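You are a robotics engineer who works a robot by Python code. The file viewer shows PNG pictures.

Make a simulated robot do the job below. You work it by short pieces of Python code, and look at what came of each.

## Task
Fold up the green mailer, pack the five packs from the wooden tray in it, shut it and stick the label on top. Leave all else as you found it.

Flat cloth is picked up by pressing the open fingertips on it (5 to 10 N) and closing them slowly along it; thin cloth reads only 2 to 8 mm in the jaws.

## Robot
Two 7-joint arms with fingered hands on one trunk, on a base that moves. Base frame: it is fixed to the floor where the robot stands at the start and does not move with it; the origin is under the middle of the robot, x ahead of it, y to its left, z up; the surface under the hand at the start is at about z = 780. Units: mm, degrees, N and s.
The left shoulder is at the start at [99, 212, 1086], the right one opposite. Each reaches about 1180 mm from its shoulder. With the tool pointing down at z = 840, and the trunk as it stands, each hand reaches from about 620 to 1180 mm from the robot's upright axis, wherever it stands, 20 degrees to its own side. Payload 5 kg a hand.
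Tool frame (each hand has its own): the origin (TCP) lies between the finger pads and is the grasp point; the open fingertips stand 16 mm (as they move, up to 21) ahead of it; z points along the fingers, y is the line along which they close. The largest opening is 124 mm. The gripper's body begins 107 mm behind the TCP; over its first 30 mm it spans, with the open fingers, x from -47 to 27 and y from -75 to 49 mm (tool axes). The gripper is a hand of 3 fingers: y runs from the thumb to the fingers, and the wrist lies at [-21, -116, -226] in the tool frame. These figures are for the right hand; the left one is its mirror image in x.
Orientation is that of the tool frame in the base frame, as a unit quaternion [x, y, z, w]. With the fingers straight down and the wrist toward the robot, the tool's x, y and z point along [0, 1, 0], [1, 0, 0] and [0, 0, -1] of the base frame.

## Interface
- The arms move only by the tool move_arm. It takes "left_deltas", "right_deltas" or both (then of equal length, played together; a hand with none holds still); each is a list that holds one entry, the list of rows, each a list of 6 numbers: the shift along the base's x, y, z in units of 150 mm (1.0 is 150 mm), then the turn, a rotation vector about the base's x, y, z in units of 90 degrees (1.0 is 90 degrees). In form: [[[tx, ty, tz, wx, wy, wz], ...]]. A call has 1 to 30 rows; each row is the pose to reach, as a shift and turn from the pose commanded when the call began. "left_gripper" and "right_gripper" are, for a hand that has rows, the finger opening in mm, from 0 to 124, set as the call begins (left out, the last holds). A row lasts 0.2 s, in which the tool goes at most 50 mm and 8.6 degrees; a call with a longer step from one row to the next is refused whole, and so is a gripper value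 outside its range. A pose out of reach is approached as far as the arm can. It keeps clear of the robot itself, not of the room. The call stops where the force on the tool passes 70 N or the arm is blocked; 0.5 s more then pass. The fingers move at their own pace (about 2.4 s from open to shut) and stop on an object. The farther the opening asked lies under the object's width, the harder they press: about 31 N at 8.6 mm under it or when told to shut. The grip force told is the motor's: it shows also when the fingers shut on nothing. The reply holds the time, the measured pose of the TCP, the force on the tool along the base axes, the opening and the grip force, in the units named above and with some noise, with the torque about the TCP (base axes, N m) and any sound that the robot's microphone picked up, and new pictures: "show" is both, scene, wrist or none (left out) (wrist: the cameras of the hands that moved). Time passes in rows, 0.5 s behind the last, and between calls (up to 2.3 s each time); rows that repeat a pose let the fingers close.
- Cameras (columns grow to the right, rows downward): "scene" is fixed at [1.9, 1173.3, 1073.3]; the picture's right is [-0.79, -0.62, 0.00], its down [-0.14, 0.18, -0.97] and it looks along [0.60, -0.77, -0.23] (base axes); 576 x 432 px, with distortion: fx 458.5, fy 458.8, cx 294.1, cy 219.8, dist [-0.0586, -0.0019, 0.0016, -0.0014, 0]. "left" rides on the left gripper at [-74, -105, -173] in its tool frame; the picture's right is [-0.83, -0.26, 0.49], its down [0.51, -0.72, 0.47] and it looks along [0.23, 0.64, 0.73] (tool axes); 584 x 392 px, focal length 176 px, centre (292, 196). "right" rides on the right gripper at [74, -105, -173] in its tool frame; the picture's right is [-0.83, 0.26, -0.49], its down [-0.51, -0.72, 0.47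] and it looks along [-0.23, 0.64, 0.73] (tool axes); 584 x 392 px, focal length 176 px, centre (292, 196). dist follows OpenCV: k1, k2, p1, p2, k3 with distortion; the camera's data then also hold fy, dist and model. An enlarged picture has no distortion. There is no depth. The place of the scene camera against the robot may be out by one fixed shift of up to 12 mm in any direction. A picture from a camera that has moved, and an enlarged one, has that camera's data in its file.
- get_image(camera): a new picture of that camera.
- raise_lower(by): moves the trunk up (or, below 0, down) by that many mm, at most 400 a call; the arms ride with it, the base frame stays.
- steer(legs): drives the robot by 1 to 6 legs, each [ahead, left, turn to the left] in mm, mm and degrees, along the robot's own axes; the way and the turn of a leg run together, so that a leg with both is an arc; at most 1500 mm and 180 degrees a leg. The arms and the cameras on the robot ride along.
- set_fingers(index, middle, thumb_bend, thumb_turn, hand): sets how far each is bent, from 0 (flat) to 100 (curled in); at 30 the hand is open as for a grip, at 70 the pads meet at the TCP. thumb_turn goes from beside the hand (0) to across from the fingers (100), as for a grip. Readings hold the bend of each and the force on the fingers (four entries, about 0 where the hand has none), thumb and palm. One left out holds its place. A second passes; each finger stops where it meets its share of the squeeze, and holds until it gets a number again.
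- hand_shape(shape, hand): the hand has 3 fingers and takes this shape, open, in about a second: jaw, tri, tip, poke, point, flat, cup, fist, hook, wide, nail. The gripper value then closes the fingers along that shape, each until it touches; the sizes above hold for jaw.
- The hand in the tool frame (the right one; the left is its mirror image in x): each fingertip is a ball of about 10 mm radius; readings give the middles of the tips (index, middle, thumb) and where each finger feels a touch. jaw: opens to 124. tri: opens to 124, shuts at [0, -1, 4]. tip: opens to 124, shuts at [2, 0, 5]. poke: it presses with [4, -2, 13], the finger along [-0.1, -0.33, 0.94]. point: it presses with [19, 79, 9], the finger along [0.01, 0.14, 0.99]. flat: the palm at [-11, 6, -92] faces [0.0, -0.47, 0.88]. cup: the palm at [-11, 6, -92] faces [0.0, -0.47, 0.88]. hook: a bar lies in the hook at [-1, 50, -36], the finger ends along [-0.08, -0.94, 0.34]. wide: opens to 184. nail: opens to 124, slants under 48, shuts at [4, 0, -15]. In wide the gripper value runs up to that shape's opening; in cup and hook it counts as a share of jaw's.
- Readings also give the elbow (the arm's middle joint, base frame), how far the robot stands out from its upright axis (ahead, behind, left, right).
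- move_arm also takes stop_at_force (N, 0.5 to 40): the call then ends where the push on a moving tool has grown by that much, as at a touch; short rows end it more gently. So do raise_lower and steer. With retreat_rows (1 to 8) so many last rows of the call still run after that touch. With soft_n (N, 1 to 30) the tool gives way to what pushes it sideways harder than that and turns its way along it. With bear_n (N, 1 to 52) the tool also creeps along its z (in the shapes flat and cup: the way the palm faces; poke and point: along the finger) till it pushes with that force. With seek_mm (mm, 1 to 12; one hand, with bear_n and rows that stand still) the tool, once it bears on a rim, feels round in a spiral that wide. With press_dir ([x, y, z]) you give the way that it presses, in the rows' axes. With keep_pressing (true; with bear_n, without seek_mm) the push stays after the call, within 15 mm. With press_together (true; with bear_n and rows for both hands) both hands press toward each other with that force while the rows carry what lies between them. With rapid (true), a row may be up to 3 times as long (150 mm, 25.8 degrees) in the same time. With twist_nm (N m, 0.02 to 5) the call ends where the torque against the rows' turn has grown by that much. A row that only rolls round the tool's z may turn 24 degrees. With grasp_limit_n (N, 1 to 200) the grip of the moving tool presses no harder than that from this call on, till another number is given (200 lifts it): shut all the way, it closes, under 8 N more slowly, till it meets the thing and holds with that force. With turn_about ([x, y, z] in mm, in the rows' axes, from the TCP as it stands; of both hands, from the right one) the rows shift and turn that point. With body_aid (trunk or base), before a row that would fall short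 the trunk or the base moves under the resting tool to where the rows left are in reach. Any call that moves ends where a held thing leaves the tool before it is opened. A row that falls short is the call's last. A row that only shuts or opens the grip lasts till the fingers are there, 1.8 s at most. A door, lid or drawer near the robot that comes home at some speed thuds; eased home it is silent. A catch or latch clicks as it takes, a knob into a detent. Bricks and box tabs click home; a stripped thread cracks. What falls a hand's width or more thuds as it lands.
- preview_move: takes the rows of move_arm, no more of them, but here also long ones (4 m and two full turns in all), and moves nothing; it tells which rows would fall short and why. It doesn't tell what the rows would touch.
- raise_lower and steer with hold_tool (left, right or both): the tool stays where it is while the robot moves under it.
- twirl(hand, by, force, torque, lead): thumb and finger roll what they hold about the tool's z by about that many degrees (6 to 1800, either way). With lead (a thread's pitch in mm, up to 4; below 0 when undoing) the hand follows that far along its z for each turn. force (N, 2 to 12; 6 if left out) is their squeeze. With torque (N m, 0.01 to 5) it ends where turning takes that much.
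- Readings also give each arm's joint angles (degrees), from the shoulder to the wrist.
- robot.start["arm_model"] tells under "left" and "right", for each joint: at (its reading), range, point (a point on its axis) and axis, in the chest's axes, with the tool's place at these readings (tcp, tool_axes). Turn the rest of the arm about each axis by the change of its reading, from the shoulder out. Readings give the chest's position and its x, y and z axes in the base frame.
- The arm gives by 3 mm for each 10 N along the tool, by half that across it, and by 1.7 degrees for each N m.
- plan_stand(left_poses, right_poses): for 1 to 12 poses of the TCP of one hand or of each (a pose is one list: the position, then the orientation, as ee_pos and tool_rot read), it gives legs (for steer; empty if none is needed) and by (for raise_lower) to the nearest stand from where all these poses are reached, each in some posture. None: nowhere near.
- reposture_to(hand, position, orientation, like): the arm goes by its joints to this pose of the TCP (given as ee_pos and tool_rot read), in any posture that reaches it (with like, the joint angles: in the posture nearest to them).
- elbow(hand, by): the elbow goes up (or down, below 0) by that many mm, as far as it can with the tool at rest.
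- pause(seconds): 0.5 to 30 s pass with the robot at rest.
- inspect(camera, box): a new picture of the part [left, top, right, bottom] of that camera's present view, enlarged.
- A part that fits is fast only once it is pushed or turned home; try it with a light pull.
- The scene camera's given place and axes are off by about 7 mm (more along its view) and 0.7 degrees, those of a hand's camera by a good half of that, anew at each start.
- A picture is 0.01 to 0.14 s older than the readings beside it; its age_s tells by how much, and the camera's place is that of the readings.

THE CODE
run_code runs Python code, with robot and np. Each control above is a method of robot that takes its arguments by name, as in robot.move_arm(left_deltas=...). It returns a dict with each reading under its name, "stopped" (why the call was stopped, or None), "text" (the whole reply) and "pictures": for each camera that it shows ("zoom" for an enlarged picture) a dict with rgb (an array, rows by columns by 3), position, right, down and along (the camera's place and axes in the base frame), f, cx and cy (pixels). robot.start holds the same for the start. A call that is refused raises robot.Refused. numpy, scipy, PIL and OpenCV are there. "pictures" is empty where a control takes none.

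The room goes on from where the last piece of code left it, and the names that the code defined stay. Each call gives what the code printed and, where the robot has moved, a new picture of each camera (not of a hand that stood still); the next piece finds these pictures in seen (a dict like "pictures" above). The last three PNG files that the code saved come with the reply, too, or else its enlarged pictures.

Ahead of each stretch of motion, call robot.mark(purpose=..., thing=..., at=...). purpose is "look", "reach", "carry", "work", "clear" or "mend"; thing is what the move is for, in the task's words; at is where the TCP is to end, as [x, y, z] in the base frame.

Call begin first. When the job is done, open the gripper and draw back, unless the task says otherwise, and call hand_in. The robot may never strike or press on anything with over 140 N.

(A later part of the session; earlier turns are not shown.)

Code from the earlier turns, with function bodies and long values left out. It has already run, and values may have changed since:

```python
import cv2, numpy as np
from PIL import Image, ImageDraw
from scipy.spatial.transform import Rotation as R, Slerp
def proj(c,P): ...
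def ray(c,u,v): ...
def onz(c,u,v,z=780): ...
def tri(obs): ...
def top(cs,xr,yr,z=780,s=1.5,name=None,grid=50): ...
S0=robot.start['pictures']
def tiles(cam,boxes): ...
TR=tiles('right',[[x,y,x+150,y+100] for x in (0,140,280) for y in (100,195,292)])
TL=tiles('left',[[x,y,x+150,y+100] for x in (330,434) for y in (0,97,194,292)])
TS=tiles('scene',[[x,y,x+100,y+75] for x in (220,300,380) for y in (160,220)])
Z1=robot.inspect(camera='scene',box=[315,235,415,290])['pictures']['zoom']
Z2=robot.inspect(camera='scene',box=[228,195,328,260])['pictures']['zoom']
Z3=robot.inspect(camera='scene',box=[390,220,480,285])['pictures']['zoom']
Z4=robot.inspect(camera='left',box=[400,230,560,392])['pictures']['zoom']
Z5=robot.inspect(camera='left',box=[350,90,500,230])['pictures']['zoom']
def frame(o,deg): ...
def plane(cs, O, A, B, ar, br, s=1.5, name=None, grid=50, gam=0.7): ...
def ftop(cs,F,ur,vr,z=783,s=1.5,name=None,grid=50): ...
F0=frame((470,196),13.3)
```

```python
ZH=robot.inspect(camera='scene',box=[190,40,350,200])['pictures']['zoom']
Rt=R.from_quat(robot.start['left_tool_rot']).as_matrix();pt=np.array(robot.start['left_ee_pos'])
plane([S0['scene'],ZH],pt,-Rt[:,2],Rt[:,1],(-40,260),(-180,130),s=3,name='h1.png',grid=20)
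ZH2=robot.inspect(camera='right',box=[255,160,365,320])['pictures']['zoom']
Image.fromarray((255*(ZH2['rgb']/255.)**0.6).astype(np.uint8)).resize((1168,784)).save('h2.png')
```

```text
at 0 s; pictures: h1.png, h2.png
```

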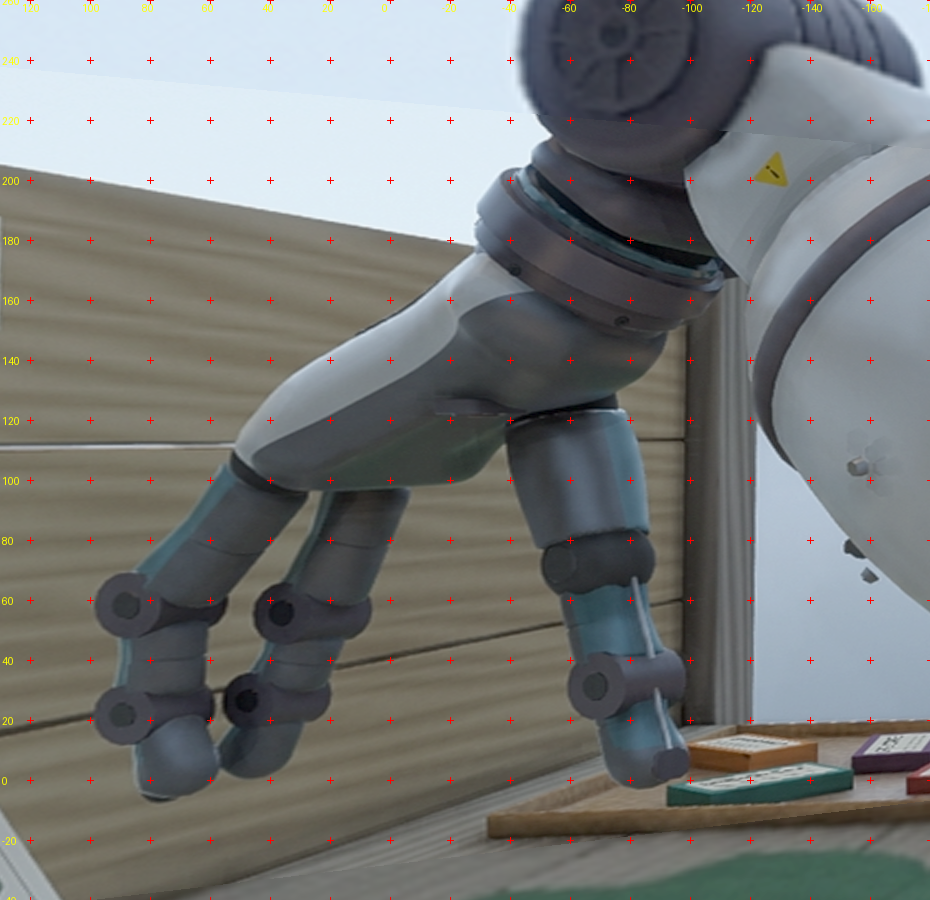

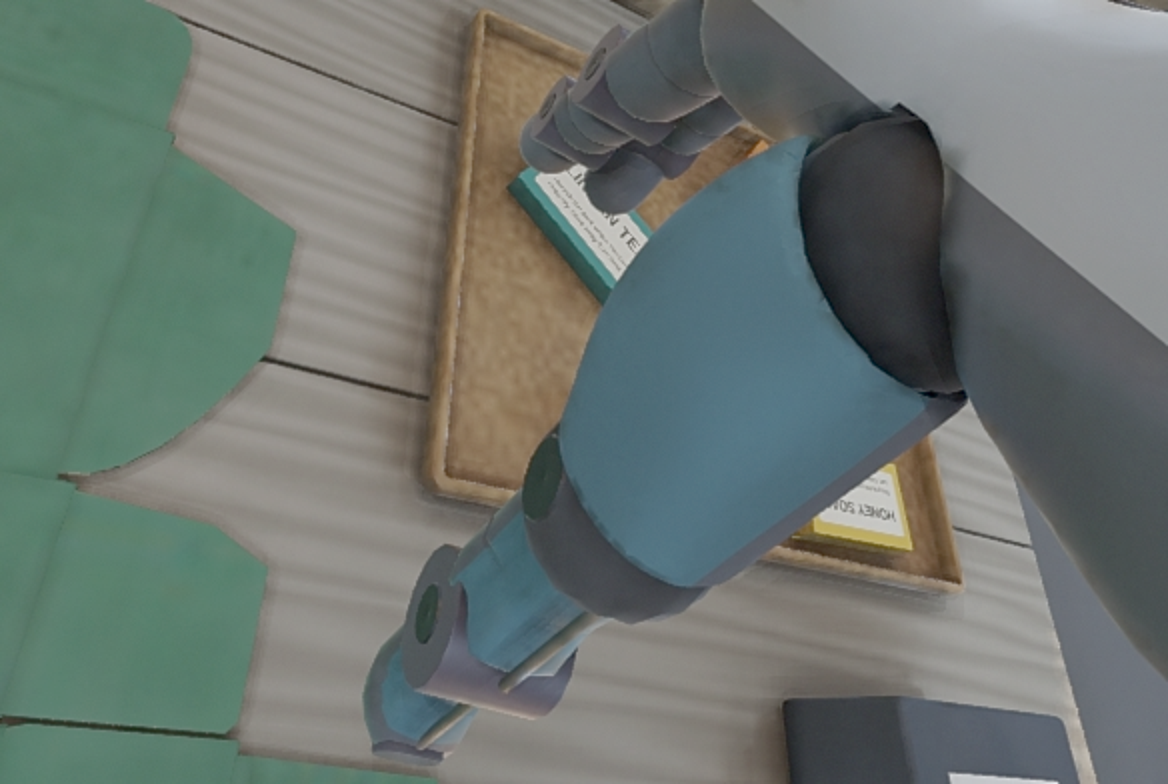

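```python
from scipy.optimize import least_squares
def rp(px,py): return F0[0]+[0,0,783]+F0[1]@np.array([450-py/2,330-px/2,0])
obs={'right':[('lidc',1,416,244),('lidc',-1,893,242),('df',1,278,309),('df',-1,1031,305),('dn',-1,1031,434),('bw',-1,909,576),('ear',-1,1070,612),('ow',-1,1074,731),('iw',-1,1240,745),('slot',-1,902.5,815)],
'left':[('lidc',1,414,248),('lidc',-1,880,248),('df',1,279,311),('dn',1,279,435),('df',-1,1016,311),('dn',-1,1016,434),('bw',-1,897,576),('bw',1,401,577),('ear',1,242,613),('ow',1,239,731),('iw',1,75,745),('-iw',1,75,1060),('slot',1,409,812)],
'scene':[('lidc',1,508,231),('lidc',-1,992,237),('df',1,366,296),('dn',1,360,427),('df',-1,1132,304),('dn',-1,1124,433),('bw',-1,989,583),('bw',1,477,577),('ear',1,314,614),('ear',-1,1152,622),('ow',1,301,736),('ow',-1,1145,745),('iw',1,137,749),('-iw',1,123,1073),('iw',-1,1313,761),('slot',1,475,822),('-slot',1,465,1006),('slot',-1,970,827),('-ow',1,286,1089)]}
init={'lidc':(327,117),'df':(296,187),'dn':(233,187),'bw':(161,125),'ear':(143,206),'ow':(84,208),'iw':(78,290),'slot':(43,123)}
names=list(init)
def corr(c,p):
    c=dict(c);M=np.stack([c['right'],c['down'],c['along']],1)
    c['position']=c['position']+M@p[3:6]
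    M=M@R.from_rotvec(np.radians(p[:3])).as_matrix()
    c['right'],c['down'],c['along']=M.T
    return c
def res(x):
    F=frame(x[:2],x[2]);z=x[3];pp=dict(zip(names,x[4:20].reshape(-1,2)));out=[(z-783)/1.5]
    for i,k in enumerate(['right','left','scene']):
        p=x[20+6*i:26+6*i];c=corr(S0[k],p)
        sg=(0.4,0.4,0.4,2,2,2) if k!='scene' else (0.7,0.7,0.7,7,7,10)
        out+=list(p/np.array(sg))
        for n,s,px,py in obs[k]:
            a,b=pp[n.lstrip('-')]
            P=F[0]+[0,0,z]+F[1]@np.array([a*(-1 if n[0]=='-' else 1),b*s,0])
            out+=list((proj(c,P)-proj(S0[k],rp(px,py)))/0.2)
    return np.array(out)
x0=np.r_[470,198,13.3,783,np.array([init[n] for n in names]).ravel(),np.zeros(18)]
sol=least_squares(res,x0);x=sol.x
np.set_printoptions(precision=2)
print(x[:4],dict(zip(names,x[4:20].reshape(-1,2))),x[20:].reshape(3,6),np.sqrt(np.mean(sol.fun**2)))
print(np.sqrt(np.diag(np.linalg.inv(sol.jac.T@sol.jac))))
CAL=dict(zip(['right','left','scene'],x[20:].reshape(3,6)))
np.set_printoptions(precision=1)
# arm model
AM=robot.start['arm_model']
def fk(h,q,chest):
    m=AM[h];T=np.eye(4);pts=[]
    for i in range(7):
        p=np.array(m['point'][i]);a=np.array(m['axis'][i]);a=a/np.linalg.norm(a)
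        pts.append(T[:3,:3]@p+T[:3,3])
        Ri=R.from_rotvec(a*np.radians(q[i]-m['at'][i])).as_matrix()
        Ti=np.eye(4);Ti[:3,:3]=Ri;Ti[:3,3]=p-Ri@p;T=T@Ti
    tcp=T[:3,:3]@np.array(m['tcp'])+T[:3,3];Rt=T[:3,:3]@np.array(m['tool_axes']).T
    cp,CA=chest
    return cp+CA@tcp,CA@Rt,np.array([cp+CA@p for p in pts])
def chest_of(r): return (np.array(r['chest position']),np.array(r['chest axes']).T)
for h in ('left','right'):
    p,Rt,pts=fk(h,AM[h]['at'],chest_of(robot.start));print(h,p,Rt,pts,(pts[4:]-p)@Rt,sep='\n')
```

```text
[468.   195.68  13.37 783.45] {'lidc': array([329.09, 118.15]), 'df': array([297.15, 186.68]), 'dn': array([234.75, 186.42]), 'bw': array([163.31, 125.57]), 'ear': array([145.07, 205.54]), 'ow': array([ 85.99, 207.43]), 'iw': array([ 78.88, 290.06]), 'slot': array([ 44.83, 121.88])} [[-0.21  0.13  0.02 -0.85 -0.09  1.89]
 [ 0.23  0.15 -0.12  0.46 -0.12 -1.9 ]
 [-0.23 -0.41 -0.74 -6.21  4.17 -6.28]] 0.5291802721259999
[1.77 1.61 0.2  1.3  1.47 0.52 1.33 0.77 1.07 0.79 0.75 0.55 0.68 0.87 0.43 0.87 0.37 1.18 0.3  0.57 0.24 0.17 0.15 1.83 1.65 1.34 0.13 0.15 0.16
 1.67 1.56 1.44 0.04 0.2  0.07 3.56 1.42 4.35]
left
[519.4 614.7 955.5]
[[ 0.  1. -0.]
 [ 1. -0. -0.]
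 [-0. -0. -1.]]
[[  99.   128.  1086.5]
 [  99.   211.8 1086.5]
 [  79.7  339.9 1024.7]
 [  62.6  651.8  898.6]
 [ 178.   670.1  985.8]
 [ 403.7  636.2 1181. ]
 [ 436.7  636.2 1137.1]]
[[  55.4 -341.4  -30.2]
 [  21.4 -115.8 -225.5]
 [  21.4  -82.7 -181.6]]
right
[675.5  41.6 988.3]
[[ 0.  1. -0.]
 [ 1.  0.  0.]
 [ 0. -0. -1.]]
[[  99.  -127.9 1086.5]
 [  99.  -211.6 1086.5]
 [ 227.9 -265.7 1053.9]
 [ 544.4 -363.9  993.6]
 [ 573.7 -239.9 1064.5]
 [ 559.7   20.3 1213.8]
 [ 592.9   20.3 1169.9]]
[[-281.5 -101.8  -76.2]
 [ -21.3 -115.8 -225.6]
 [ -21.3  -82.7 -181.6]]
at 0 s; pictures: none, as the robot has not moved
```

```python
def cc(cam,c): return corr(c,CAL[cam])
def bright(c,g=0.7,s=2):
    return Image.fromarray((255*(c['rgb']/255.)**g).astype(np.uint8)).resize((int(c['rgb'].shape[1]*s),int(c['rgb'].shape[0]*s)),Image.BICUBIC)
def tips_w(r,h):
    return np.array(r[h+'_ee_pos'])+np.array(r[h+'_fingertips'])@R.from_quat(r[h+'_tool_rot']).as_matrix().T
def drawballs(I,c,Ps,s=2,rad=10,col=(255,0,0)):
    d=ImageDraw.Draw(I)
    for P in Ps:
        uv=proj(c,P)
        if np.isnan(uv).any(): continue
        u,v=(uv+0.5)*s;rr=rad*c['f']/((P-c['position'])@c['along'])*s
        d.ellipse([u-rr,v-rr,u+rr,v+rr],outline=col)
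c=cc('scene',ZH);I=bright(c);drawballs(I,c,tips_w(robot.start,'left'));I.save('h1.png')
c=cc('right',ZH2);I=bright(c);drawballs(I,c,tips_w(robot.start,'right'));I.save('h2.png')
B0=frame((468,195.7),13.37)
ftop([cc('scene',c) for c in [S0['scene']]+TS+[Z1,Z2,Z3]],B0,(-200,100),(0,500),z=780.5,s=2.4,name='ts.png',grid=20)
```

```text
at 0 s; pictures: h1.png, h2.png, ts.png
```

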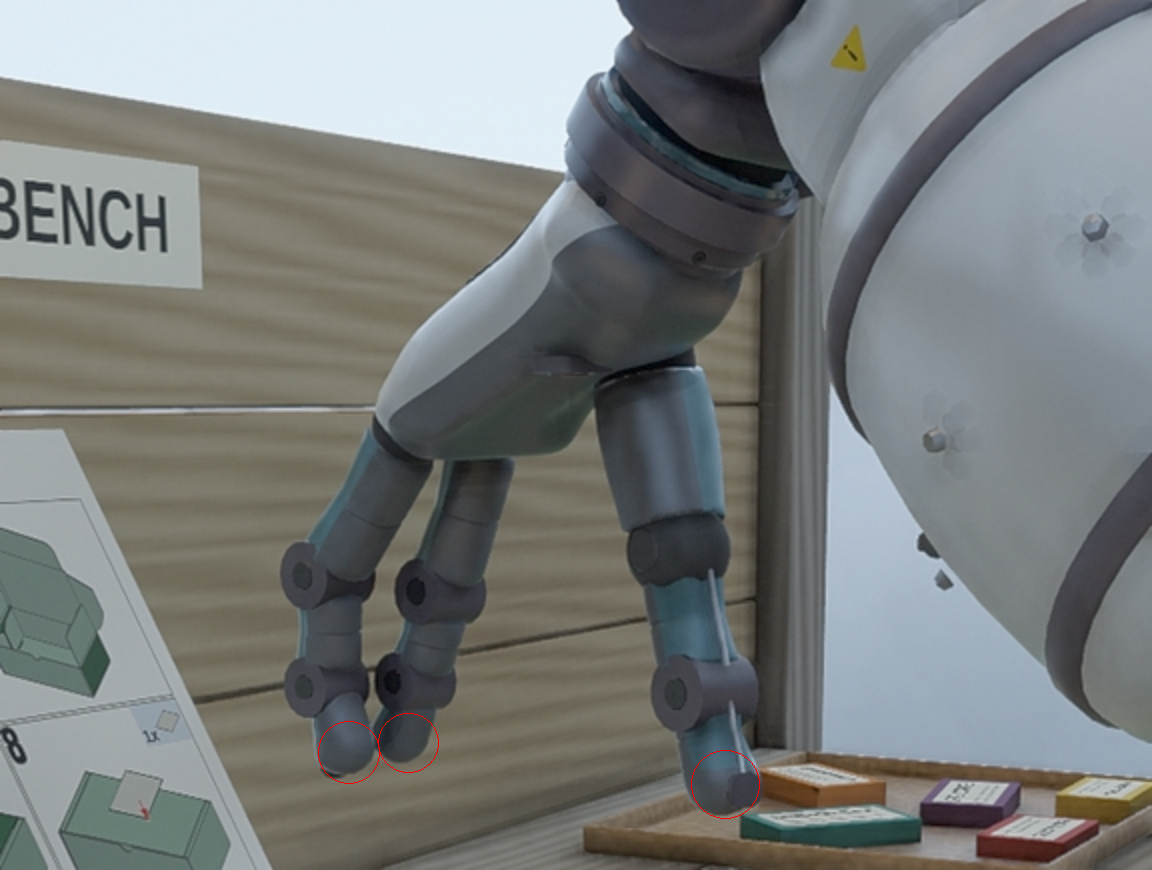

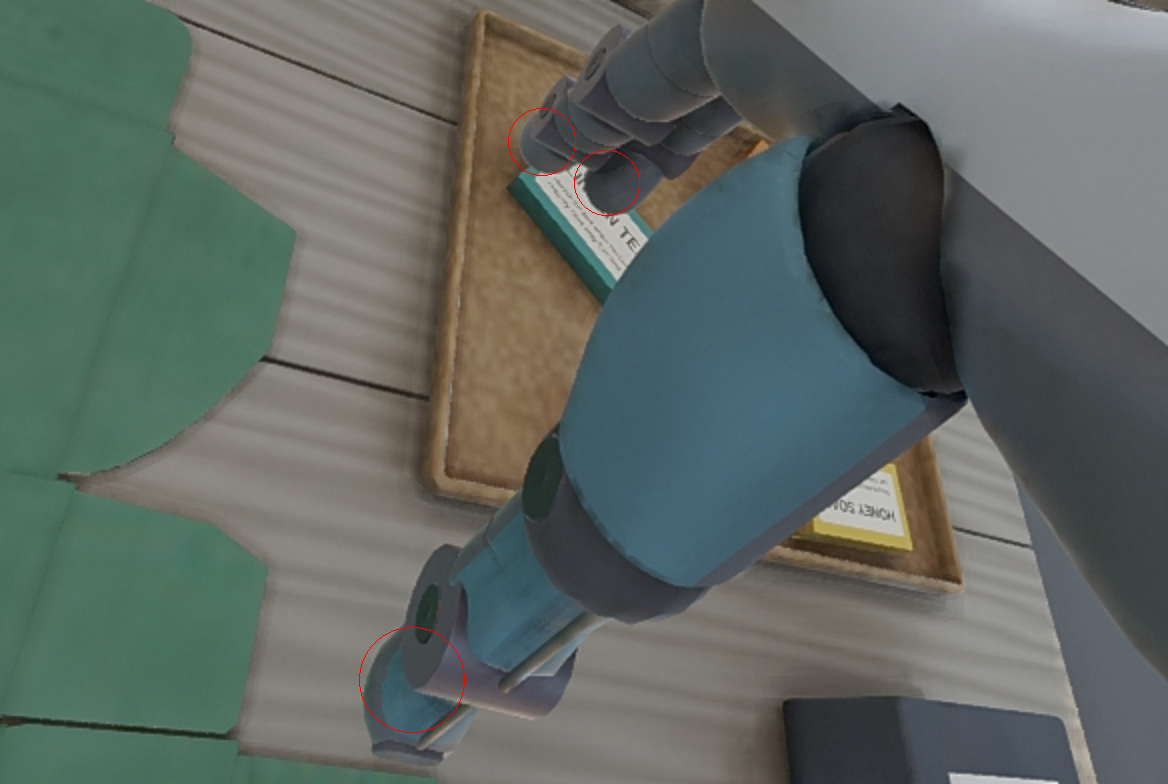

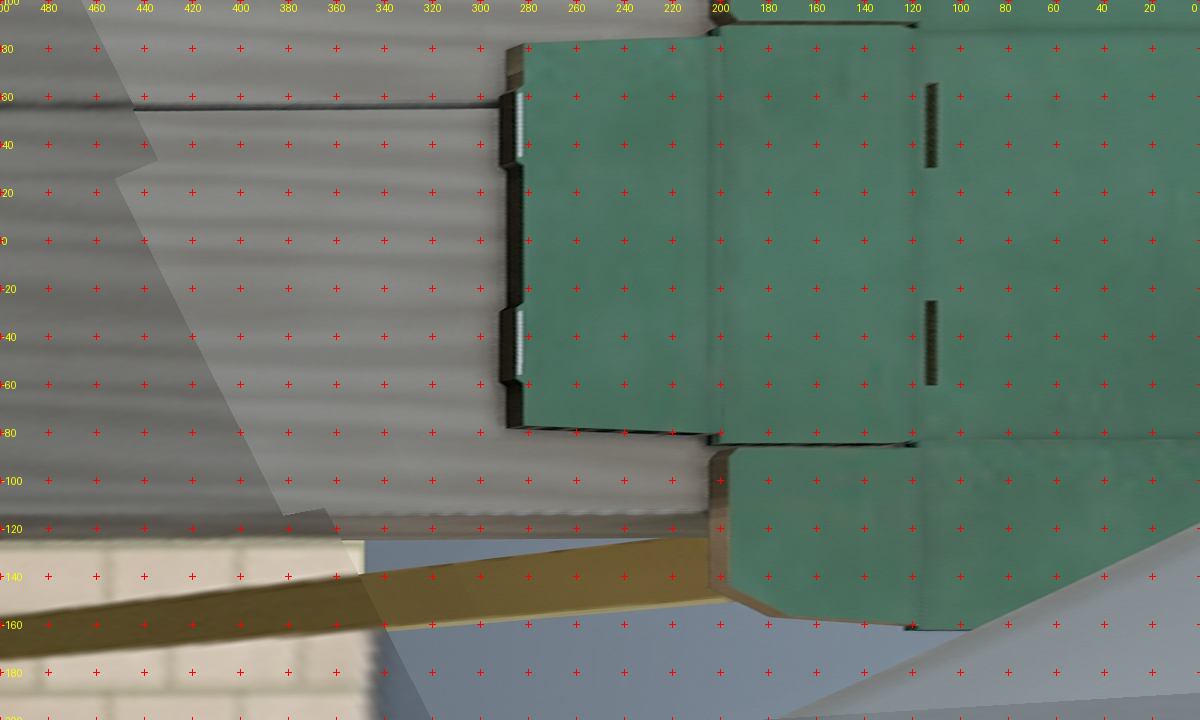

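```python
U,V,W=np.eye(3)
def nrm(a): a=np.asarray(a,float);return a/np.linalg.norm(a)
def ori(z,y):
    z=nrm(z);y=np.asarray(y,float);y=nrm(y-(y@z)*z);return np.stack([np.cross(y,z),y,z],1)
def rot(ax,deg): return R.from_rotvec(nrm(ax)*np.radians(deg)).as_matrix()
TZ=780.5
def B2W(B,p,M=None):
    P=B[0]+[0,0,TZ]+B[1]@np.asarray(p,float)
    return P if M is None else (P,B[1]@M)
def W2B(B,P): return (np.asarray(P,float)-B[0]-[0,0,TZ])@B[1]
def ik(h,P,M,chest,q0,w=0.002):
    rg=np.array(AM[h]['range'],float)
    def f(q):
        p,Rt,pts=fk(h,q,chest)
        return np.r_[p-P,200*R.from_matrix(Rt@M.T).as_rotvec(),w*(q-q0)]
    s=least_squares(f,np.clip(q0,rg[:,0]+1,rg[:,1]-1),bounds=(rg[:,0],rg[:,1]),max_nfev=60)
    return s.x,np.linalg.norm(s.fun[:6])
def chest_at(B,u,v,hd=0):
    F=frame((0,0),hd)[1];o=B[0]+B[1]@np.array([u,v,0]);Mh=B[1]@F
    return (o+Mh@np.array([80.2,1.3,1098.3]),Mh@chest_of(robot.start)[1])
B1=frame(B0[0][:2]-85*B0[1][:2,0],13.37)
def tcp_for(tipw,M,tip): return np.asarray(tipw,float)-M@np.asarray(tip,float)
Lidx=[-9,71,4];Lmid=[3.5,71.5,4.5]
M_up=rot(V,-15)@ori([0,-1,-0.15],[0,0,-1]); M_side=ori([0,-1,-0.1],U); M_45=ori([1,-1,0],[1,1,0]); M_ear=ori([0,-1,-0.45],U); M_fin=ori([0.5,0,-0.87],V)
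keys=[('lid0',tcp_for([190,105,40],M_up,Lmid),M_up),('lid1',tcp_for([50,105,105],M_side,Lmid),M_side),('fw0',tcp_for([-145,60,-10],M_45,Lidx),M_45),('fw1',tcp_for([-45,60,60],M_45,Lidx),M_45),('ear',[0,180,45],M_ear),('ear1',[0,120,45],M_ear),('wing',tcp_for([-60,190,-10],M_45,Lidx),M_45),('fin',[0,125,25],M_fin)]
for D in (680,740,800):
    ch=chest_at(B1,-D,0);q=np.array([40,40,20,90,60,-60,0.]);print('D',D)
    for n,p,M in keys:
        P,Mw=B2W(B1,p,M);q,e=ik('left',P,Mw,ch,q);print('  ',n,q.round(),round(e,1),W2B(B1,fk('left',q,ch)[2][[3,5]]).round().tolist())
    q=np.array([40,40,-20,90,60,-80,60.])
    for n,p,M in [('R0',[-62,-45,18],ori(-W,V)),('R1',[15,-45,18],rot(V,-25)@ori(-W,V))]:
        P,Mw=B2W(B1,p,M);q,e=ik('right',P,Mw,ch,q);print('  ',n,q.round(),round(e,1),W2B(B1,fk('right',q,ch)[2][[3,5]]).round().tolist())
print(rot(V,-25)@ori(-W,V),M_up)
```

```text
D 680
   lid0 [ 80.  22. -13.  89.  71. -97. 114.] 0.0 [[-248.0, 381.0, 7.0], [116.0, 305.0, 247.0]]
   lid1 [ 43.  14.   8. 123.  76. -65.  45.] 0.0 [[-496.0, 332.0, -150.0], [-137.0, 336.0, 110.0]]
   fw0 [ -9. -17. -12. 138.  50. -13.  20.] 0.0 [[-882.0, 68.0, -41.0], [-439.0, 90.0, -40.0]]
   fw1 [  8. -23. -10. 139.  18. -28.  48.] 0.0 [[-758.0, 20.0, -97.0], [-339.0, 90.0, 30.0]]
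   ear [ 44.  21.  10. 118.  72. -73.  37.] 0.0 [[-485.0, 394.0, -127.0], [-116.0, 394.0, 118.0]]
   ear1 [ 45.  18.   5. 121.  66. -72.  41.] 0.0 [[-477.0, 362.0, -137.0], [-116.0, 334.0, 118.0]]
   wing [  8. -17.  10. 136.  54. -31.  29.] 0.0 [[-768.0, 82.0, -117.0], [-354.0, 220.0, -40.0]]
   fin [  51.  -23.  -14.  123.  -66. -105.   77.] 0.0 [[-440.0, 18.0, -108.0], [-131.0, 9.0, 210.0]]
   R0 [ 76.  30. -32. 116.  78. -95. -30.] 0.0 [[-290.0, -433.0, -2.0], [-41.0, -161.0, 244.0]]
   R1 [ 74.  32. -33. 119.  61. -81. -43.] 0.0 [[-304.0, -446.0, -5.0], [-61.0, -161.0, 231.0]]
D 740
   lid0 [ 86.  19. -15.  77.  69. -96. 109.] 0.0 [[-272.0, 362.0, 41.0], [116.0, 305.0, 247.0]]
   lid1 [ 49.  14.   6. 115.  76. -64.  43.] 0.0 [[-505.0, 332.0, -138.0], [-137.0, 336.0, 110.0]]
   fw0 [ -0. -23.  -8. 135.  44. -20.  24.] 0.0 [[-877.0, 25.0, -69.0], [-439.0, 90.0, -40.0]]
   fw1 [ 17. -23.  -7. 134.  15. -31.  53.] 0.0 [[-750.0, 22.0, -121.0], [-339.0, 90.0, 30.0]]
   ear [ 52.  17.  10. 110.  69. -76.  33.] 0.0 [[-486.0, 361.0, -123.0], [-116.0, 394.0, 118.0]]
   ear1 [ 52.  14.   5. 112.  64. -74.  37.] 0.0 [[-482.0, 329.0, -131.0], [-116.0, 334.0, 118.0]]
   wing [ 16. -15.   9. 131.  46. -31.  37.] 0.0 [[-768.0, 99.0, -143.0], [-354.0, 220.0, -40.0]]
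   fin [  57.  -23.  -10.  114.  -63. -103.   79.] 0.0 [[-456.0, 20.0, -91.0], [-131.0, 9.0, 210.0]]
   R0 [ 80.  27. -33. 107.  77. -96. -35.] 0.0 [[-323.0, -411.0, 11.0], [-41.0, -161.0, 244.0]]
   R1 [ 78.  29. -34. 110.  62. -81. -48.] 0.0 [[-337.0, -424.0, 5.0], [-61.0, -161.0, 231.0]]
D 800
   lid0 [ 94.  18. -20.  62.  71. -91. 103.] 0.0 [[-297.0, 351.0, 92.0], [116.0, 305.0, 247.0]]
   lid1 [ 55.  16.   2. 106.  78. -61.  41.] 0.0 [[-518.0, 345.0, -116.0], [-137.0, 336.0, 110.0]]
   fw0 [  9. -23.  -6. 130.  35. -22.  34.] 0.0 [[-873.0, 23.0, -101.0], [-439.0, 90.0, -40.0]]
   fw1 [ 26. -23.  -5. 127.  13. -32.  55.] 0.0 [[-746.0, 23.0, -133.0], [-339.0, 90.0, 30.0]]
   ear [ 59.  14.  10. 101.  66. -78.  29.] 0.0 [[-492.0, 333.0, -108.0], [-116.0, 394.0, 118.0]]
   ear1 [ 59.  10.   6. 103.  61. -76.  32.] 0.0 [[-491.0, 302.0, -115.0], [-116.0, 334.0, 118.0]]
   wing [ 24. -14.  10. 125.  42. -32.  40.] 0.0 [[-765.0, 102.0, -157.0], [-354.0, 220.0, -40.0]]
   fin [  63.  -23.   -7.  105.  -62. -101.   82.] 0.0 [[-474.0, 22.0, -70.0], [-131.0, 9.0, 210.0]]
   R0 [ 84.  24. -33.  96.  76. -96. -41.] 0.0 [[-355.0, -386.0, 27.0], [-41.0, -161.0, 244.0]]
   R1 [ 82.  26. -34. 100.  63. -80. -54.] 0.0 [[-369.0, -399.0, 19.0], [-61.0, -161.0, 231.0]]
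[[-0.9  0.   0.4]
 [ 0.   1.   0. ]
 [-0.4  0.  -0.9]] [[-1.   0.3  0. ]
 [ 0.   0.1 -1. ]
 [-0.3 -1.  -0.1]]
at 0 s; pictures: none, as the robot has not moved
```

```python
from scipy.interpolate import PchipInterpolator, CubicSpline
from scipy.spatial.transform import RotationSpline
st={'r':robot.start};cmd={}
def meas(h,r=None):
    r=r or st['r'];return np.array(r[h+'_ee_pos'],float),R.from_quat(r[h+'_tool_rot']).as_matrix()
def sync(*hs):
    for h in hs or ('left','right'): cmd[h]=meas(h)
sync()
BX=[B0]
def rep(r=None,hs=('left','right')):
    r=r or st['r'];B=BX[0]
    print('t',r['time_s'],'stopped',r['stopped'],[l for l in r['text'].split('\n') if any(k in l.lower() for k in ('sound','heard','click','short','thud','micro'))])
    for h in hs:
        p,M=meas(h,r)
        print(' ',h,'tcp',W2B(B,p),'err',(p-cmd[h][0])@B[1],round(np.degrees(R.from_matrix(M@cmd[h][1].T).magnitude()),1),'F',np.array(r[h+'_force'])@B[1],'gap',r[h+'_finger_gap'],'grip',r[h+'_finger_force'],'ff',r[h+'_finger forces'])
        print('    tips',W2B(B,tips_w(r,h)).round(1).tolist(),'q',r[h+'_joint angles'],'elb',W2B(B,r[h+'_elbow']).round())
def do(fn,resync=(),**k):
    r=fn(**k);st['r']=r
    if resync: sync(*resync)
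    return r
def path(wps,v=40,w=7.5,n=None,ease=True,lin=False):
    # wps: world poses, first is the start; returns poses per row
    P=np.array([a for a,b in wps]);Rs=R.from_matrix(np.array([b for a,b in wps]))
    d=np.maximum(np.linalg.norm(np.diff(P,axis=0),axis=1)/v,np.degrees((Rs[1:]*Rs[:-1].inv()).magnitude())/w)+1e-4
    t=np.r_[0,np.cumsum(d)]
    fp=(lambda s:np.stack([np.interp(s,t,P[:,i]) for i in range(3)],-1)) if lin or len(t)<3 else PchipInterpolator(t,P)
    fr=Slerp(t,Rs)
    s=np.linspace(0,t[-1],600);s[-1]=t[-1];Pd=fp(s);Rd=fr(s)
    c=np.r_[0,np.cumsum(np.maximum(np.linalg.norm(np.diff(Pd,axis=0),axis=1)/v,np.degrees((Rd[1:]*Rd[:-1].inv()).magnitude())/w)+1e-9)]
    N=n or max(1,int(np.ceil(c[-1]+(1.0 if ease and c[-1]>2 else 0))))
    wt=np.ones(N)
    if ease and N>3: wt[0]=wt[-1]=0.5
    a=np.cumsum(wt)/wt.sum()*c[-1];ss=np.clip(np.interp(a,c,s),0,t[-1])
    return list(zip(fp(ss),fr(ss).as_matrix()))
def deltas(h,rows):
    p0,M0=cmd[h]
    return [[list(map(float,np.r_[(p-p0)/150,R.from_matrix(M@M0.T).as_rotvec()/(np.pi/2)])) for p,M in rows]]
def run(L=None,Rr=None,lg=None,rg=None,quiet=False,**k):
    rows={h:list(x) for h,x in (('left',L),('right',Rr)) if x}
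    N=max(len(x) for x in rows.values())
    for h in rows: rows[h]+= [rows[h][-1]]*(N-len(rows[h]))
    nch=int(np.ceil(N/30));sz=int(np.ceil(N/nch))
    for i in range(0,N,sz):
        a=dict(k)
        for h in rows: a[h+'_deltas']=deltas(h,rows[h][i:i+sz])
        if i==0:
            if lg is not None: a['left_gripper']=lg
            if rg is not None: a['right_gripper']=rg
        r=robot.move_arm(**a);st['r']=r
        if r['stopped'] or 'bear_n' in k or 'soft_n' in k: sync(*rows)
        else:
            for h in rows: cmd[h]=rows[h][i:i+sz][-1]
        if r['stopped']: break
    if not quiet: rep(r)
    return r
def to(h,*wps,B=None,**k):
    B=B or BX[0]
    return path([cmd[h]]+[B2W(B,p,M) for p,M in wps],**k)
def prev(L=None,Rr=None):
    a={}
    rows={h:list(x) for h,x in (('left',L),('right',Rr)) if x}
    N=max(len(x) for x in rows.values())
    for h in rows:
        x=rows[h]+[rows[h][-1]]*(N-len(rows[h]))
        if N>30: x=[x[i] for i in np.linspace(0,N-1,30).round().astype(int)]
        a[h+'_deltas']=deltas(h,x)
    print(robot.preview_move(**a)['text'])
def mark(p,t,at,B=None): robot.mark(purpose=p,thing=t,at=[float(round(x,1)) for x in B2W(B or BX[0],at)])
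def pic(cam,box=None):
    r=robot.inspect(camera=cam,box=box) if box is not None else robot.get_image(camera=cam)
    return cc(cam,r['pictures']['zoom' if box is not None else cam])
mark('reach','green mailer',[-183,42,208])
r=do(robot.steer,resync=('left','right'),legs=[[-365,42,13.6]])
print(r['text']);rep()
```

```text
time_s: 2.8
left_ee_pos: [-4.8, 717.1, 955.4]
left_tool_rot: [0.619, 0.785, 0.0, 0.0]
left_force: [-0.8, -0.8, -0.4]
left_wrist_torque: [-0.03, 0.0, 0.02]
left_finger_gap: 123.9
left_finger_force: 0.1
left_shape: jaw
left_bend: [30.0, 30.0, 30.0, 97.0]
left_finger forces: [0.0, 0.0, 0.0, 0.0, 0.0, 0.1]
left_fingertips: [[-10.0, 71.5, 4.5], [16.4, 72.0, 4.9], [0.4, -71.8, 1.5]]
left_joint angles: [18.7, 63.2, 53.4, 118.8, 74.8, -93.9, 6.5]
left_elbow: [-457.4, 647.5, 898.6]
right_ee_pos: [282.3, 197.0, 987.9]
right_tool_rot: [0.619, 0.785, 0.0, 0.0]
right_force: [-0.1, -0.3, 0.3]
right_wrist_torque: [-0.02, -0.02, -0.03]
right_finger_gap: 123.8
right_finger_force: 0.0
right_shape: jaw
right_bend: [30.0, 30.0, 30.0, 97.0]
right_finger forces: [0.0, 0.0, 0.1, 0.1, 0.1, 0.0]
right_fingertips: [[8.3, 70.9, 3.8], [-16.4, 71.9, 4.8], [0.1, -72.0, 1.9]]
right_joint angles: [112.0, 22.1, -57.5, 118.8, 49.3, -115.2, 73.2]
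right_elbow: [250.2, -228.1, 992.2]
trunk travel left (down, up): [-275.0, 288.0]
robot x, y, heading: [-363.2, 0.1, 13.5]
stands out: [770.0, 298.0, 738.0, 450.0]
chest position: [-286.5, 18.5, 1098.1]
chest axes: [[0.7854, 0.1889, -0.5895], [-0.2339, 0.9723, -0.0001], [0.5732, 0.138, 0.8077]]
t 2.8 stopped None []
  left tcp [-339.4  616.6  174.9] err [0. 0. 0.] 0.0 F [-1.  -0.6 -0.4] gap 123.9 grip 0.1 ff [0.0, 0.0, 0.0, 0.0, 0.0, 0.1]
    tips [[-267.9, 606.7, 170.4], [-267.5, 633.1, 170.0], [-411.2, 616.9, 173.4]] q [18.7, 63.2, 53.4, 118.8, 74.8, -93.9, 6.5] elb [-796.  654.  118.]
  right tcp [-180.4   44.2  207.4] err [0. 0. 0.] 0.0 F [-0.2 -0.3  0.3] gap 123.8 grip 0.0 ff [0.0, 0.0, 0.1, 0.1, 0.1, 0.0]
    tips [[-109.5, 52.6, 203.6], [-108.4, 28.0, 202.6], [-252.4, 44.2, 205.5]] q [112.0, 22.1, -57.5, 118.8, 49.3, -115.2, 73.2] elb [-310. -362.  212.]
at 3 s; pictures: scene, right, left
```

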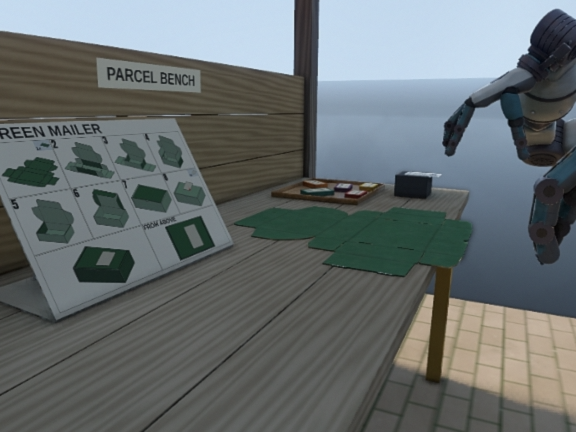

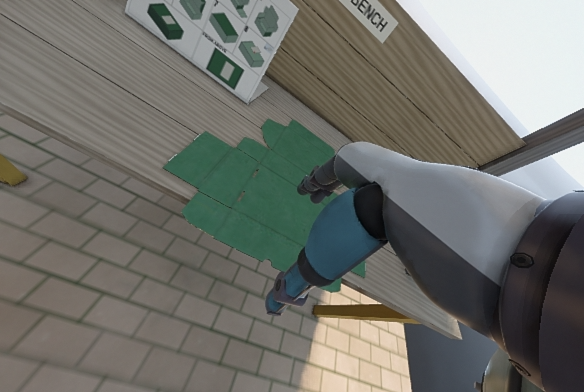

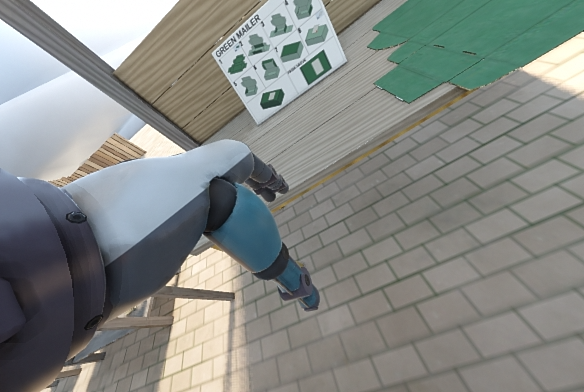

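```python
A1=pic('right',[160,115,340,290]);A2=pic('left',[360,0,584,130]);A3=pic('scene',[375,155,470,215]);A4=pic('right',[140,0,310,110])
ftop([cc('right',seen['right']),A1],B0,(-200,420),(-330,330),z=783.4,s=1.6,name='tr.png')
bright(A3).save('h1.png');bright(A4).save('h2.png')
```

```text
at 3 s; pictures: tr.png, h1.png, h2.png
```

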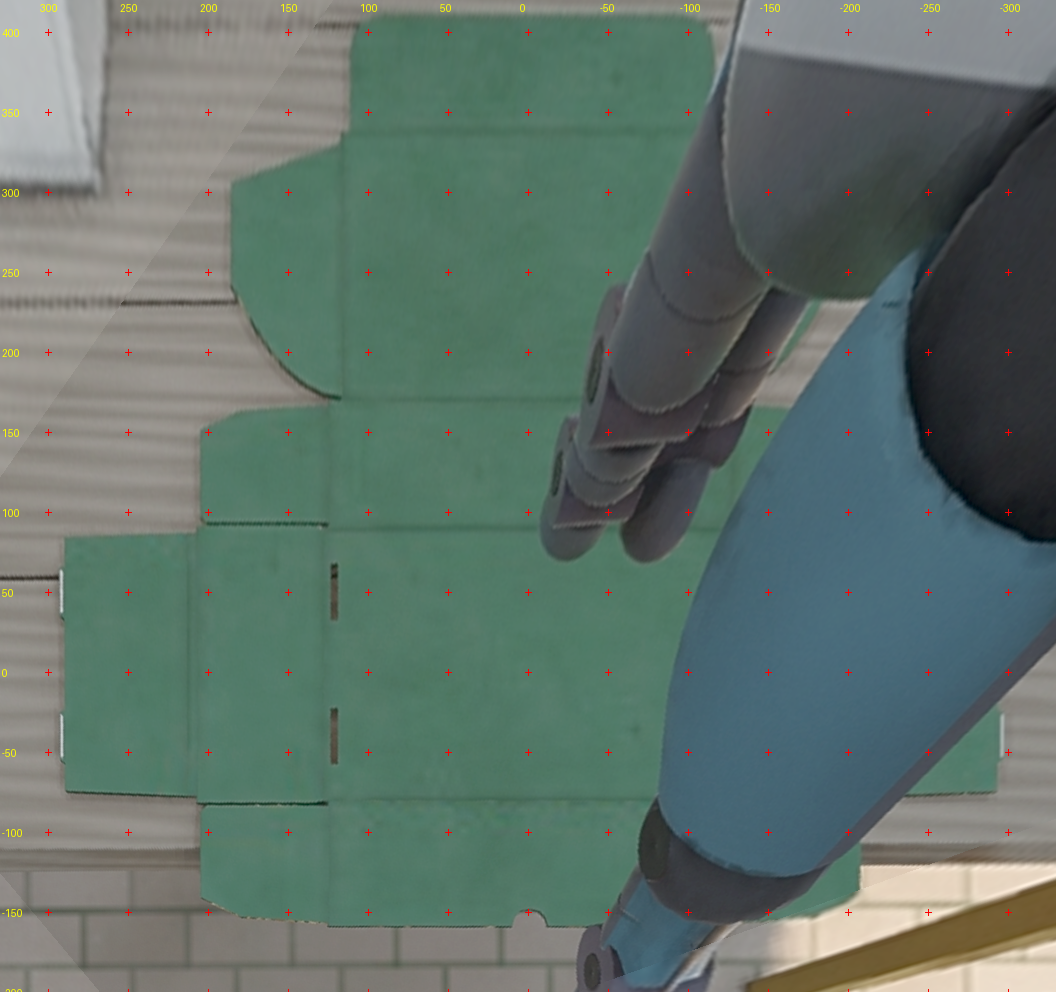

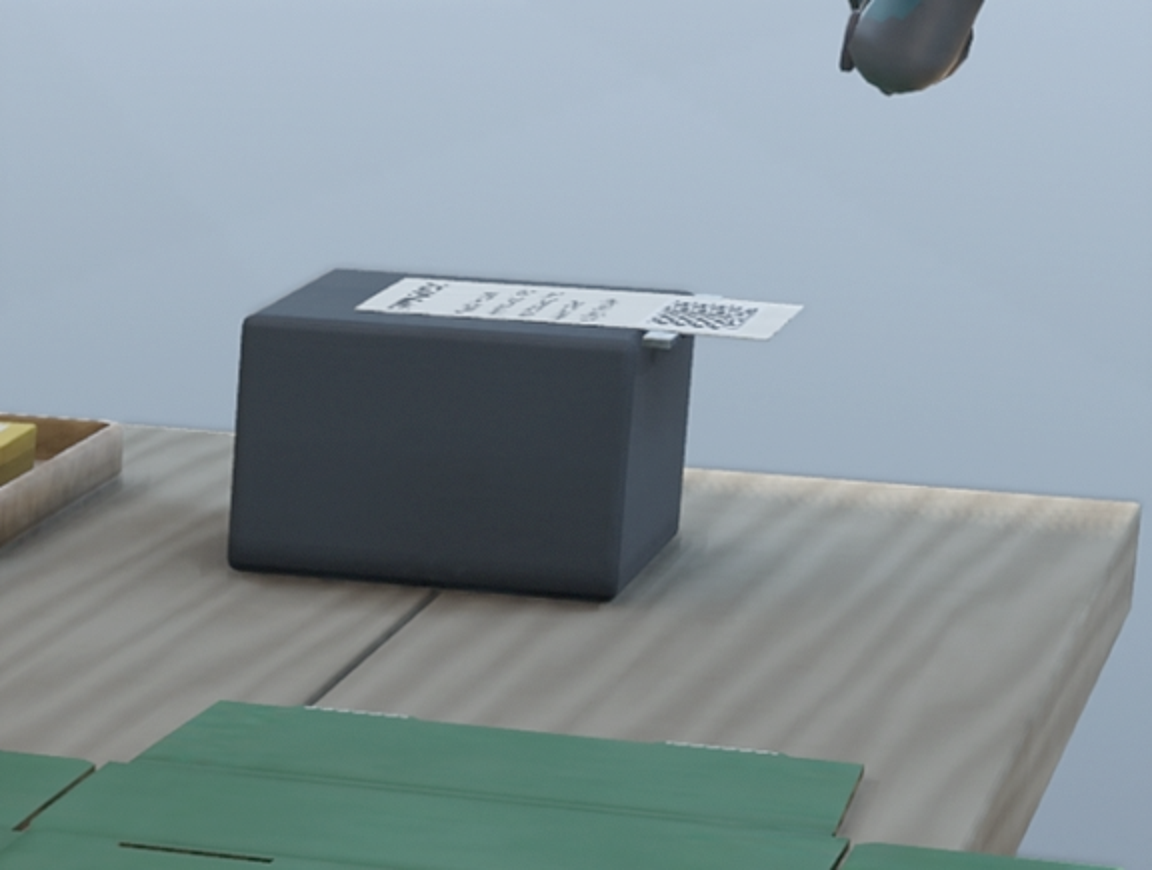

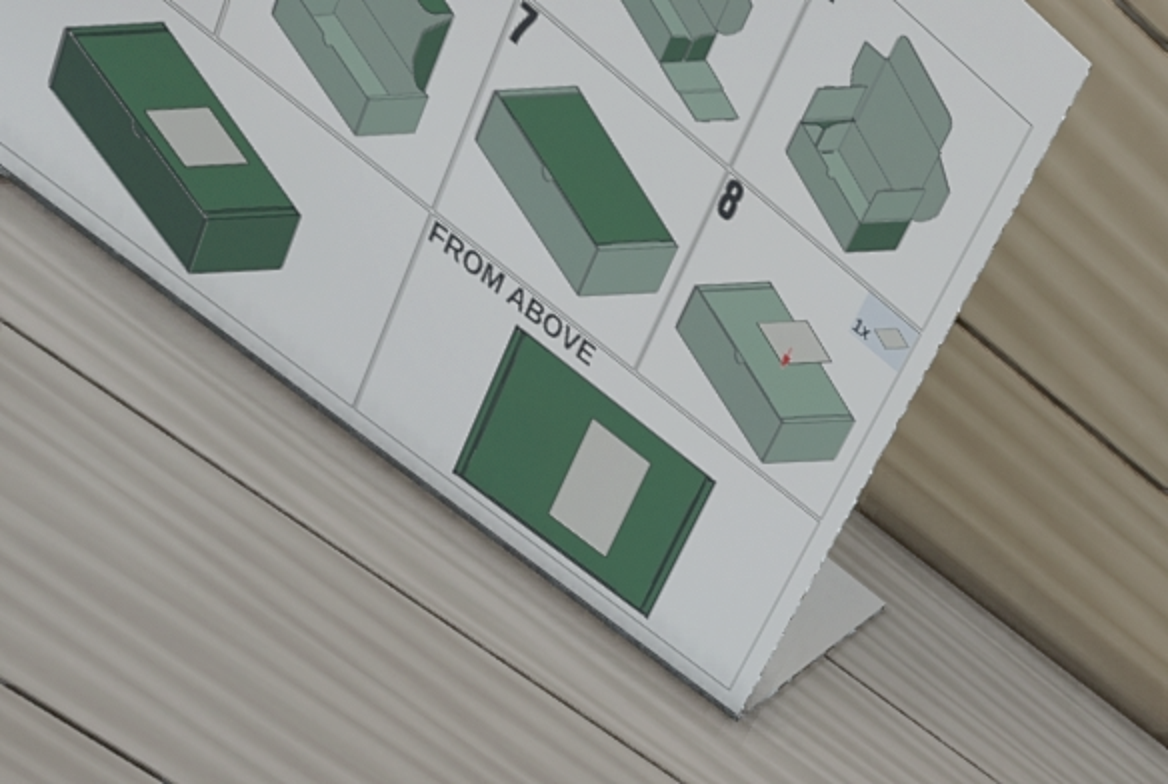

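```python
S1=dict(seen)
ftop([cc('left',seen['left']),A2],B0,(-200,420),(-330,330),z=783.4,s=1.6,name='tl.png')
q=np.float32([[517,327],[715,482],[648,616],[454,471]])
Hh=cv2.getPerspectiveTransform(q,np.float32([[0,0],[262,0],[262,172],[0,172]]))
print(cv2.perspectiveTransform(np.float32([[[594,419],[650,463],[606,556],[549,513]]]),Hh)[0]-[131,86])
ZS=[pic('scene',b) for b in ([228,195,328,260],[315,225,415,290],[385,200,485,275],[300,190,400,245])]
ftop(ZS,B0,(-200,420),(-330,330),z=783.4,s=1.6,name='ts.png')
```

```text
[[-17.2 -58.1]
 [ 57.8 -57.7]
 [ 58.7  58.8]
 [-18.5  58.7]]
at 3 s; pictures: tl.png, ts.png
```

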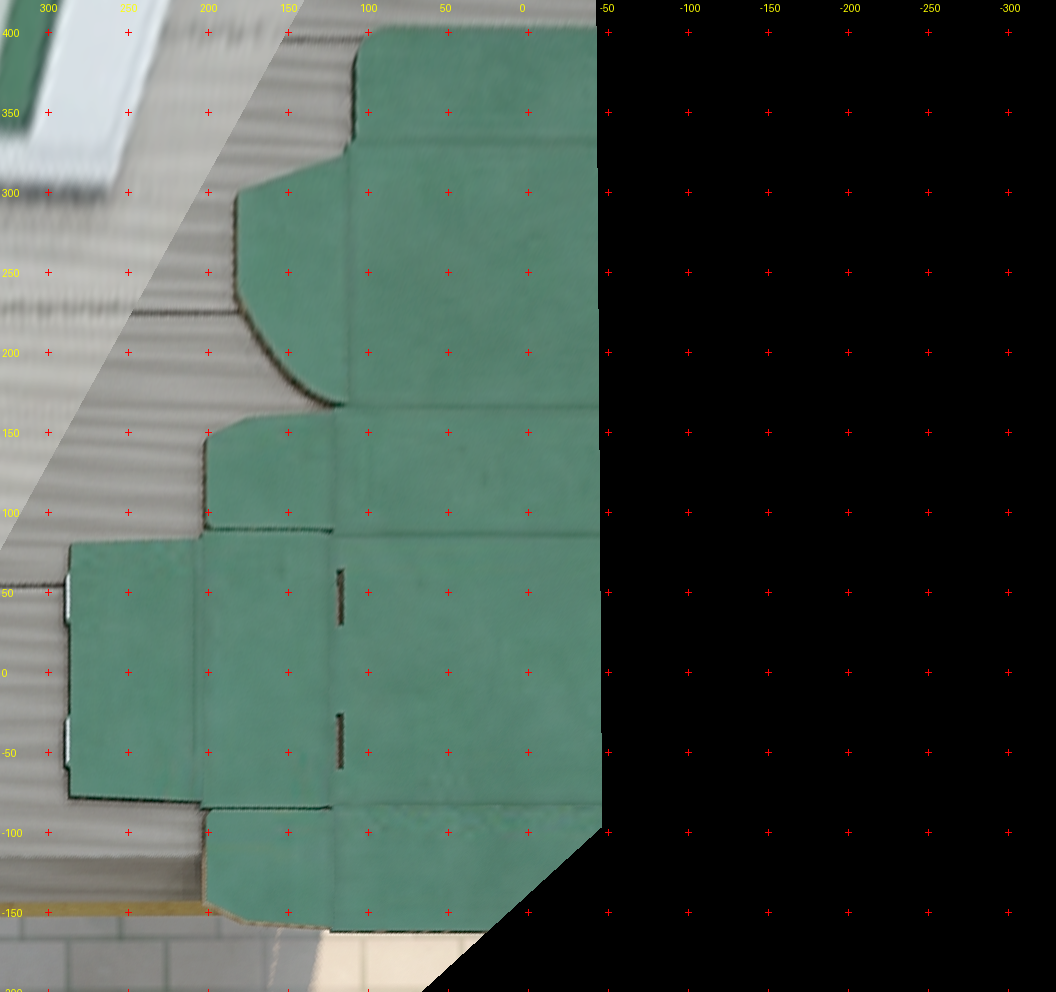

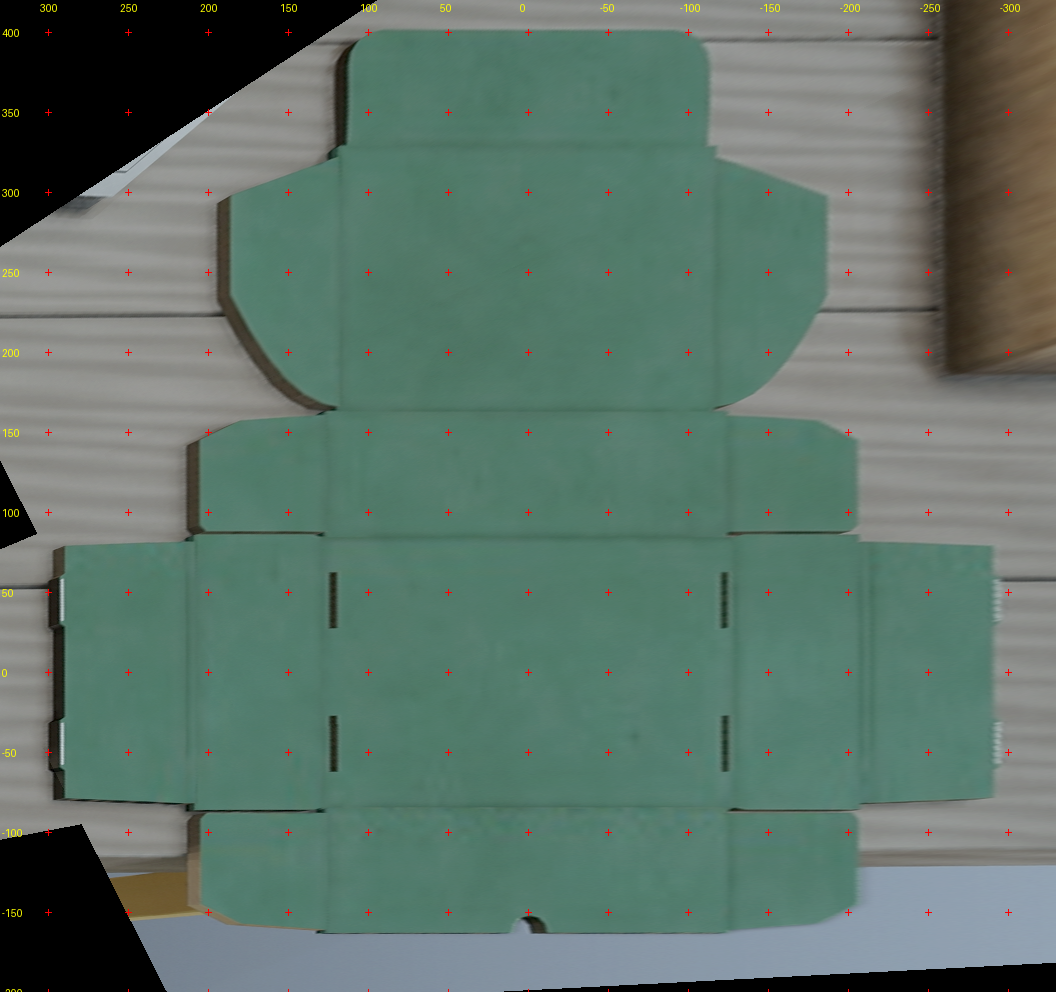

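```python
def rp2(px,py): return B0[0]+[0,0,783.4]+B0[1]@np.array([420-py/1.6,330-px/1.6,0])
OB=[]
for k in obs:
    for n,s,px,py in obs[k]: OB.append((k,0,S0[k],n,s,proj(S0[k],rp(px,py))))
o2={'right':[('lidc',1,342,131),('df',1,231,183),('dn',1,231,287),('bw',1,328,401),('ear',1,201,431),('ow',1,197,527),('iw',1,65,537),('-iw',1,65,792),('slot',1,334,591.5),('-slot',1,334,736),('-ow',1,197,802),('-bw',1,328,927),('-iw',-1,997,792)],
'left':[('lidc',1,348,144),('df',1,238,192),('bw',1,333,408),('ear',1,207,437),('iw',1,70,544),('-iw',1,70,796),('slot',1,341,597),('-slot',1,341,741),('-bw',1,331,931),('-ear',1,207,902)],
'scene':[('-bw',-1,728,933),('-bw',1,327,932),('-iw',-1,994,798),('-slot',-1,725,743),('-ow',-1,860,809)]}
for k in o2:
    for n,s,px,py in o2[k]: OB.append((k,int(k!='scene'),S1[k],n,s,proj(cc(k,S1[k]),rp2(px,py))))
tipobs=[(350,747),(408,734),(721,778)];tw=tips_w(robot.start,'left')[[1,0,2]]
def res2(x):
    F=frame(x[:2],x[2]);z=x[3];pp=dict(zip(names,x[4:20].reshape(-1,2)));out=[(z-783)/1.5]
    ps=dict(zip(['right','left','scene'],x[20:38].reshape(3,6)))
    for k,p in ps.items(): out+=list(p/np.array((0.4,0.4,0.4,2,2,2) if k!='scene' else (0.7,0.7,0.7,7,7,10)))
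    e=x[38:].reshape(4,6);out+=list((e/[0.05,0.05,0.05,0.4,0.4,0.4]).ravel())
    for k,j,c,n,s,uv in OB:
        a,b=pp[n.lstrip('-')];P=F[0]+[0,0,z]+F[1]@np.array([a*(-1 if n[0]=='-' else 1),b*s,0])
        p=ps[k]+(0 if k=='scene' else e[2*j+(k=='left')])
        out+=list((proj(corr(c,p),P)-uv)/0.2)
    for uv,P in zip(tipobs,tw): out+=list((proj(corr(ZH,ps['scene']),P)-np.array(uv)/2)/1.5)
    return np.array(out)
sol=least_squares(res2,np.r_[x,np.zeros(24)]);x2=sol.x
np.set_printoptions(precision=2)
print(x2[:4],dict(zip(names,x2[4:20].reshape(-1,2))),x2[20:38].reshape(3,6),np.sqrt(np.mean(sol.fun**2)))
print(np.sqrt(np.diag(np.linalg.inv(sol.jac.T@sol.jac)))[:4])
np.set_printoptions(precision=1)
CAL=dict(zip(['right','left','scene'],x2[20:38].reshape(3,6)))
B0=frame(x2[:2],x2[2]);BX[0]=B0
```

```text
[468.23 198.49  13.51 783.22] {'lidc': array([326.96, 117.44]), 'df': array([295.27, 185.75]), 'dn': array([233.19, 185.58]), 'bw': array([162.12, 125.48]), 'ear': array([144.33, 204.14]), 'ow': array([ 85.39, 206.52]), 'iw': array([ 78.53, 288.65]), 'slot': array([ 44.52, 121.26])} [[-0.28 -0.15 -0.1  -3.41 -0.56  3.47]
 [ 0.09  0.16 -0.25 -0.26  1.4   0.22]
 [-0.22 -0.52 -0.79 -4.66  5.47 -2.66]] 0.6897353574210472
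[0.97 1.1  0.08 0.59]
at 3 s; pictures: none, as the robot has not moved
```

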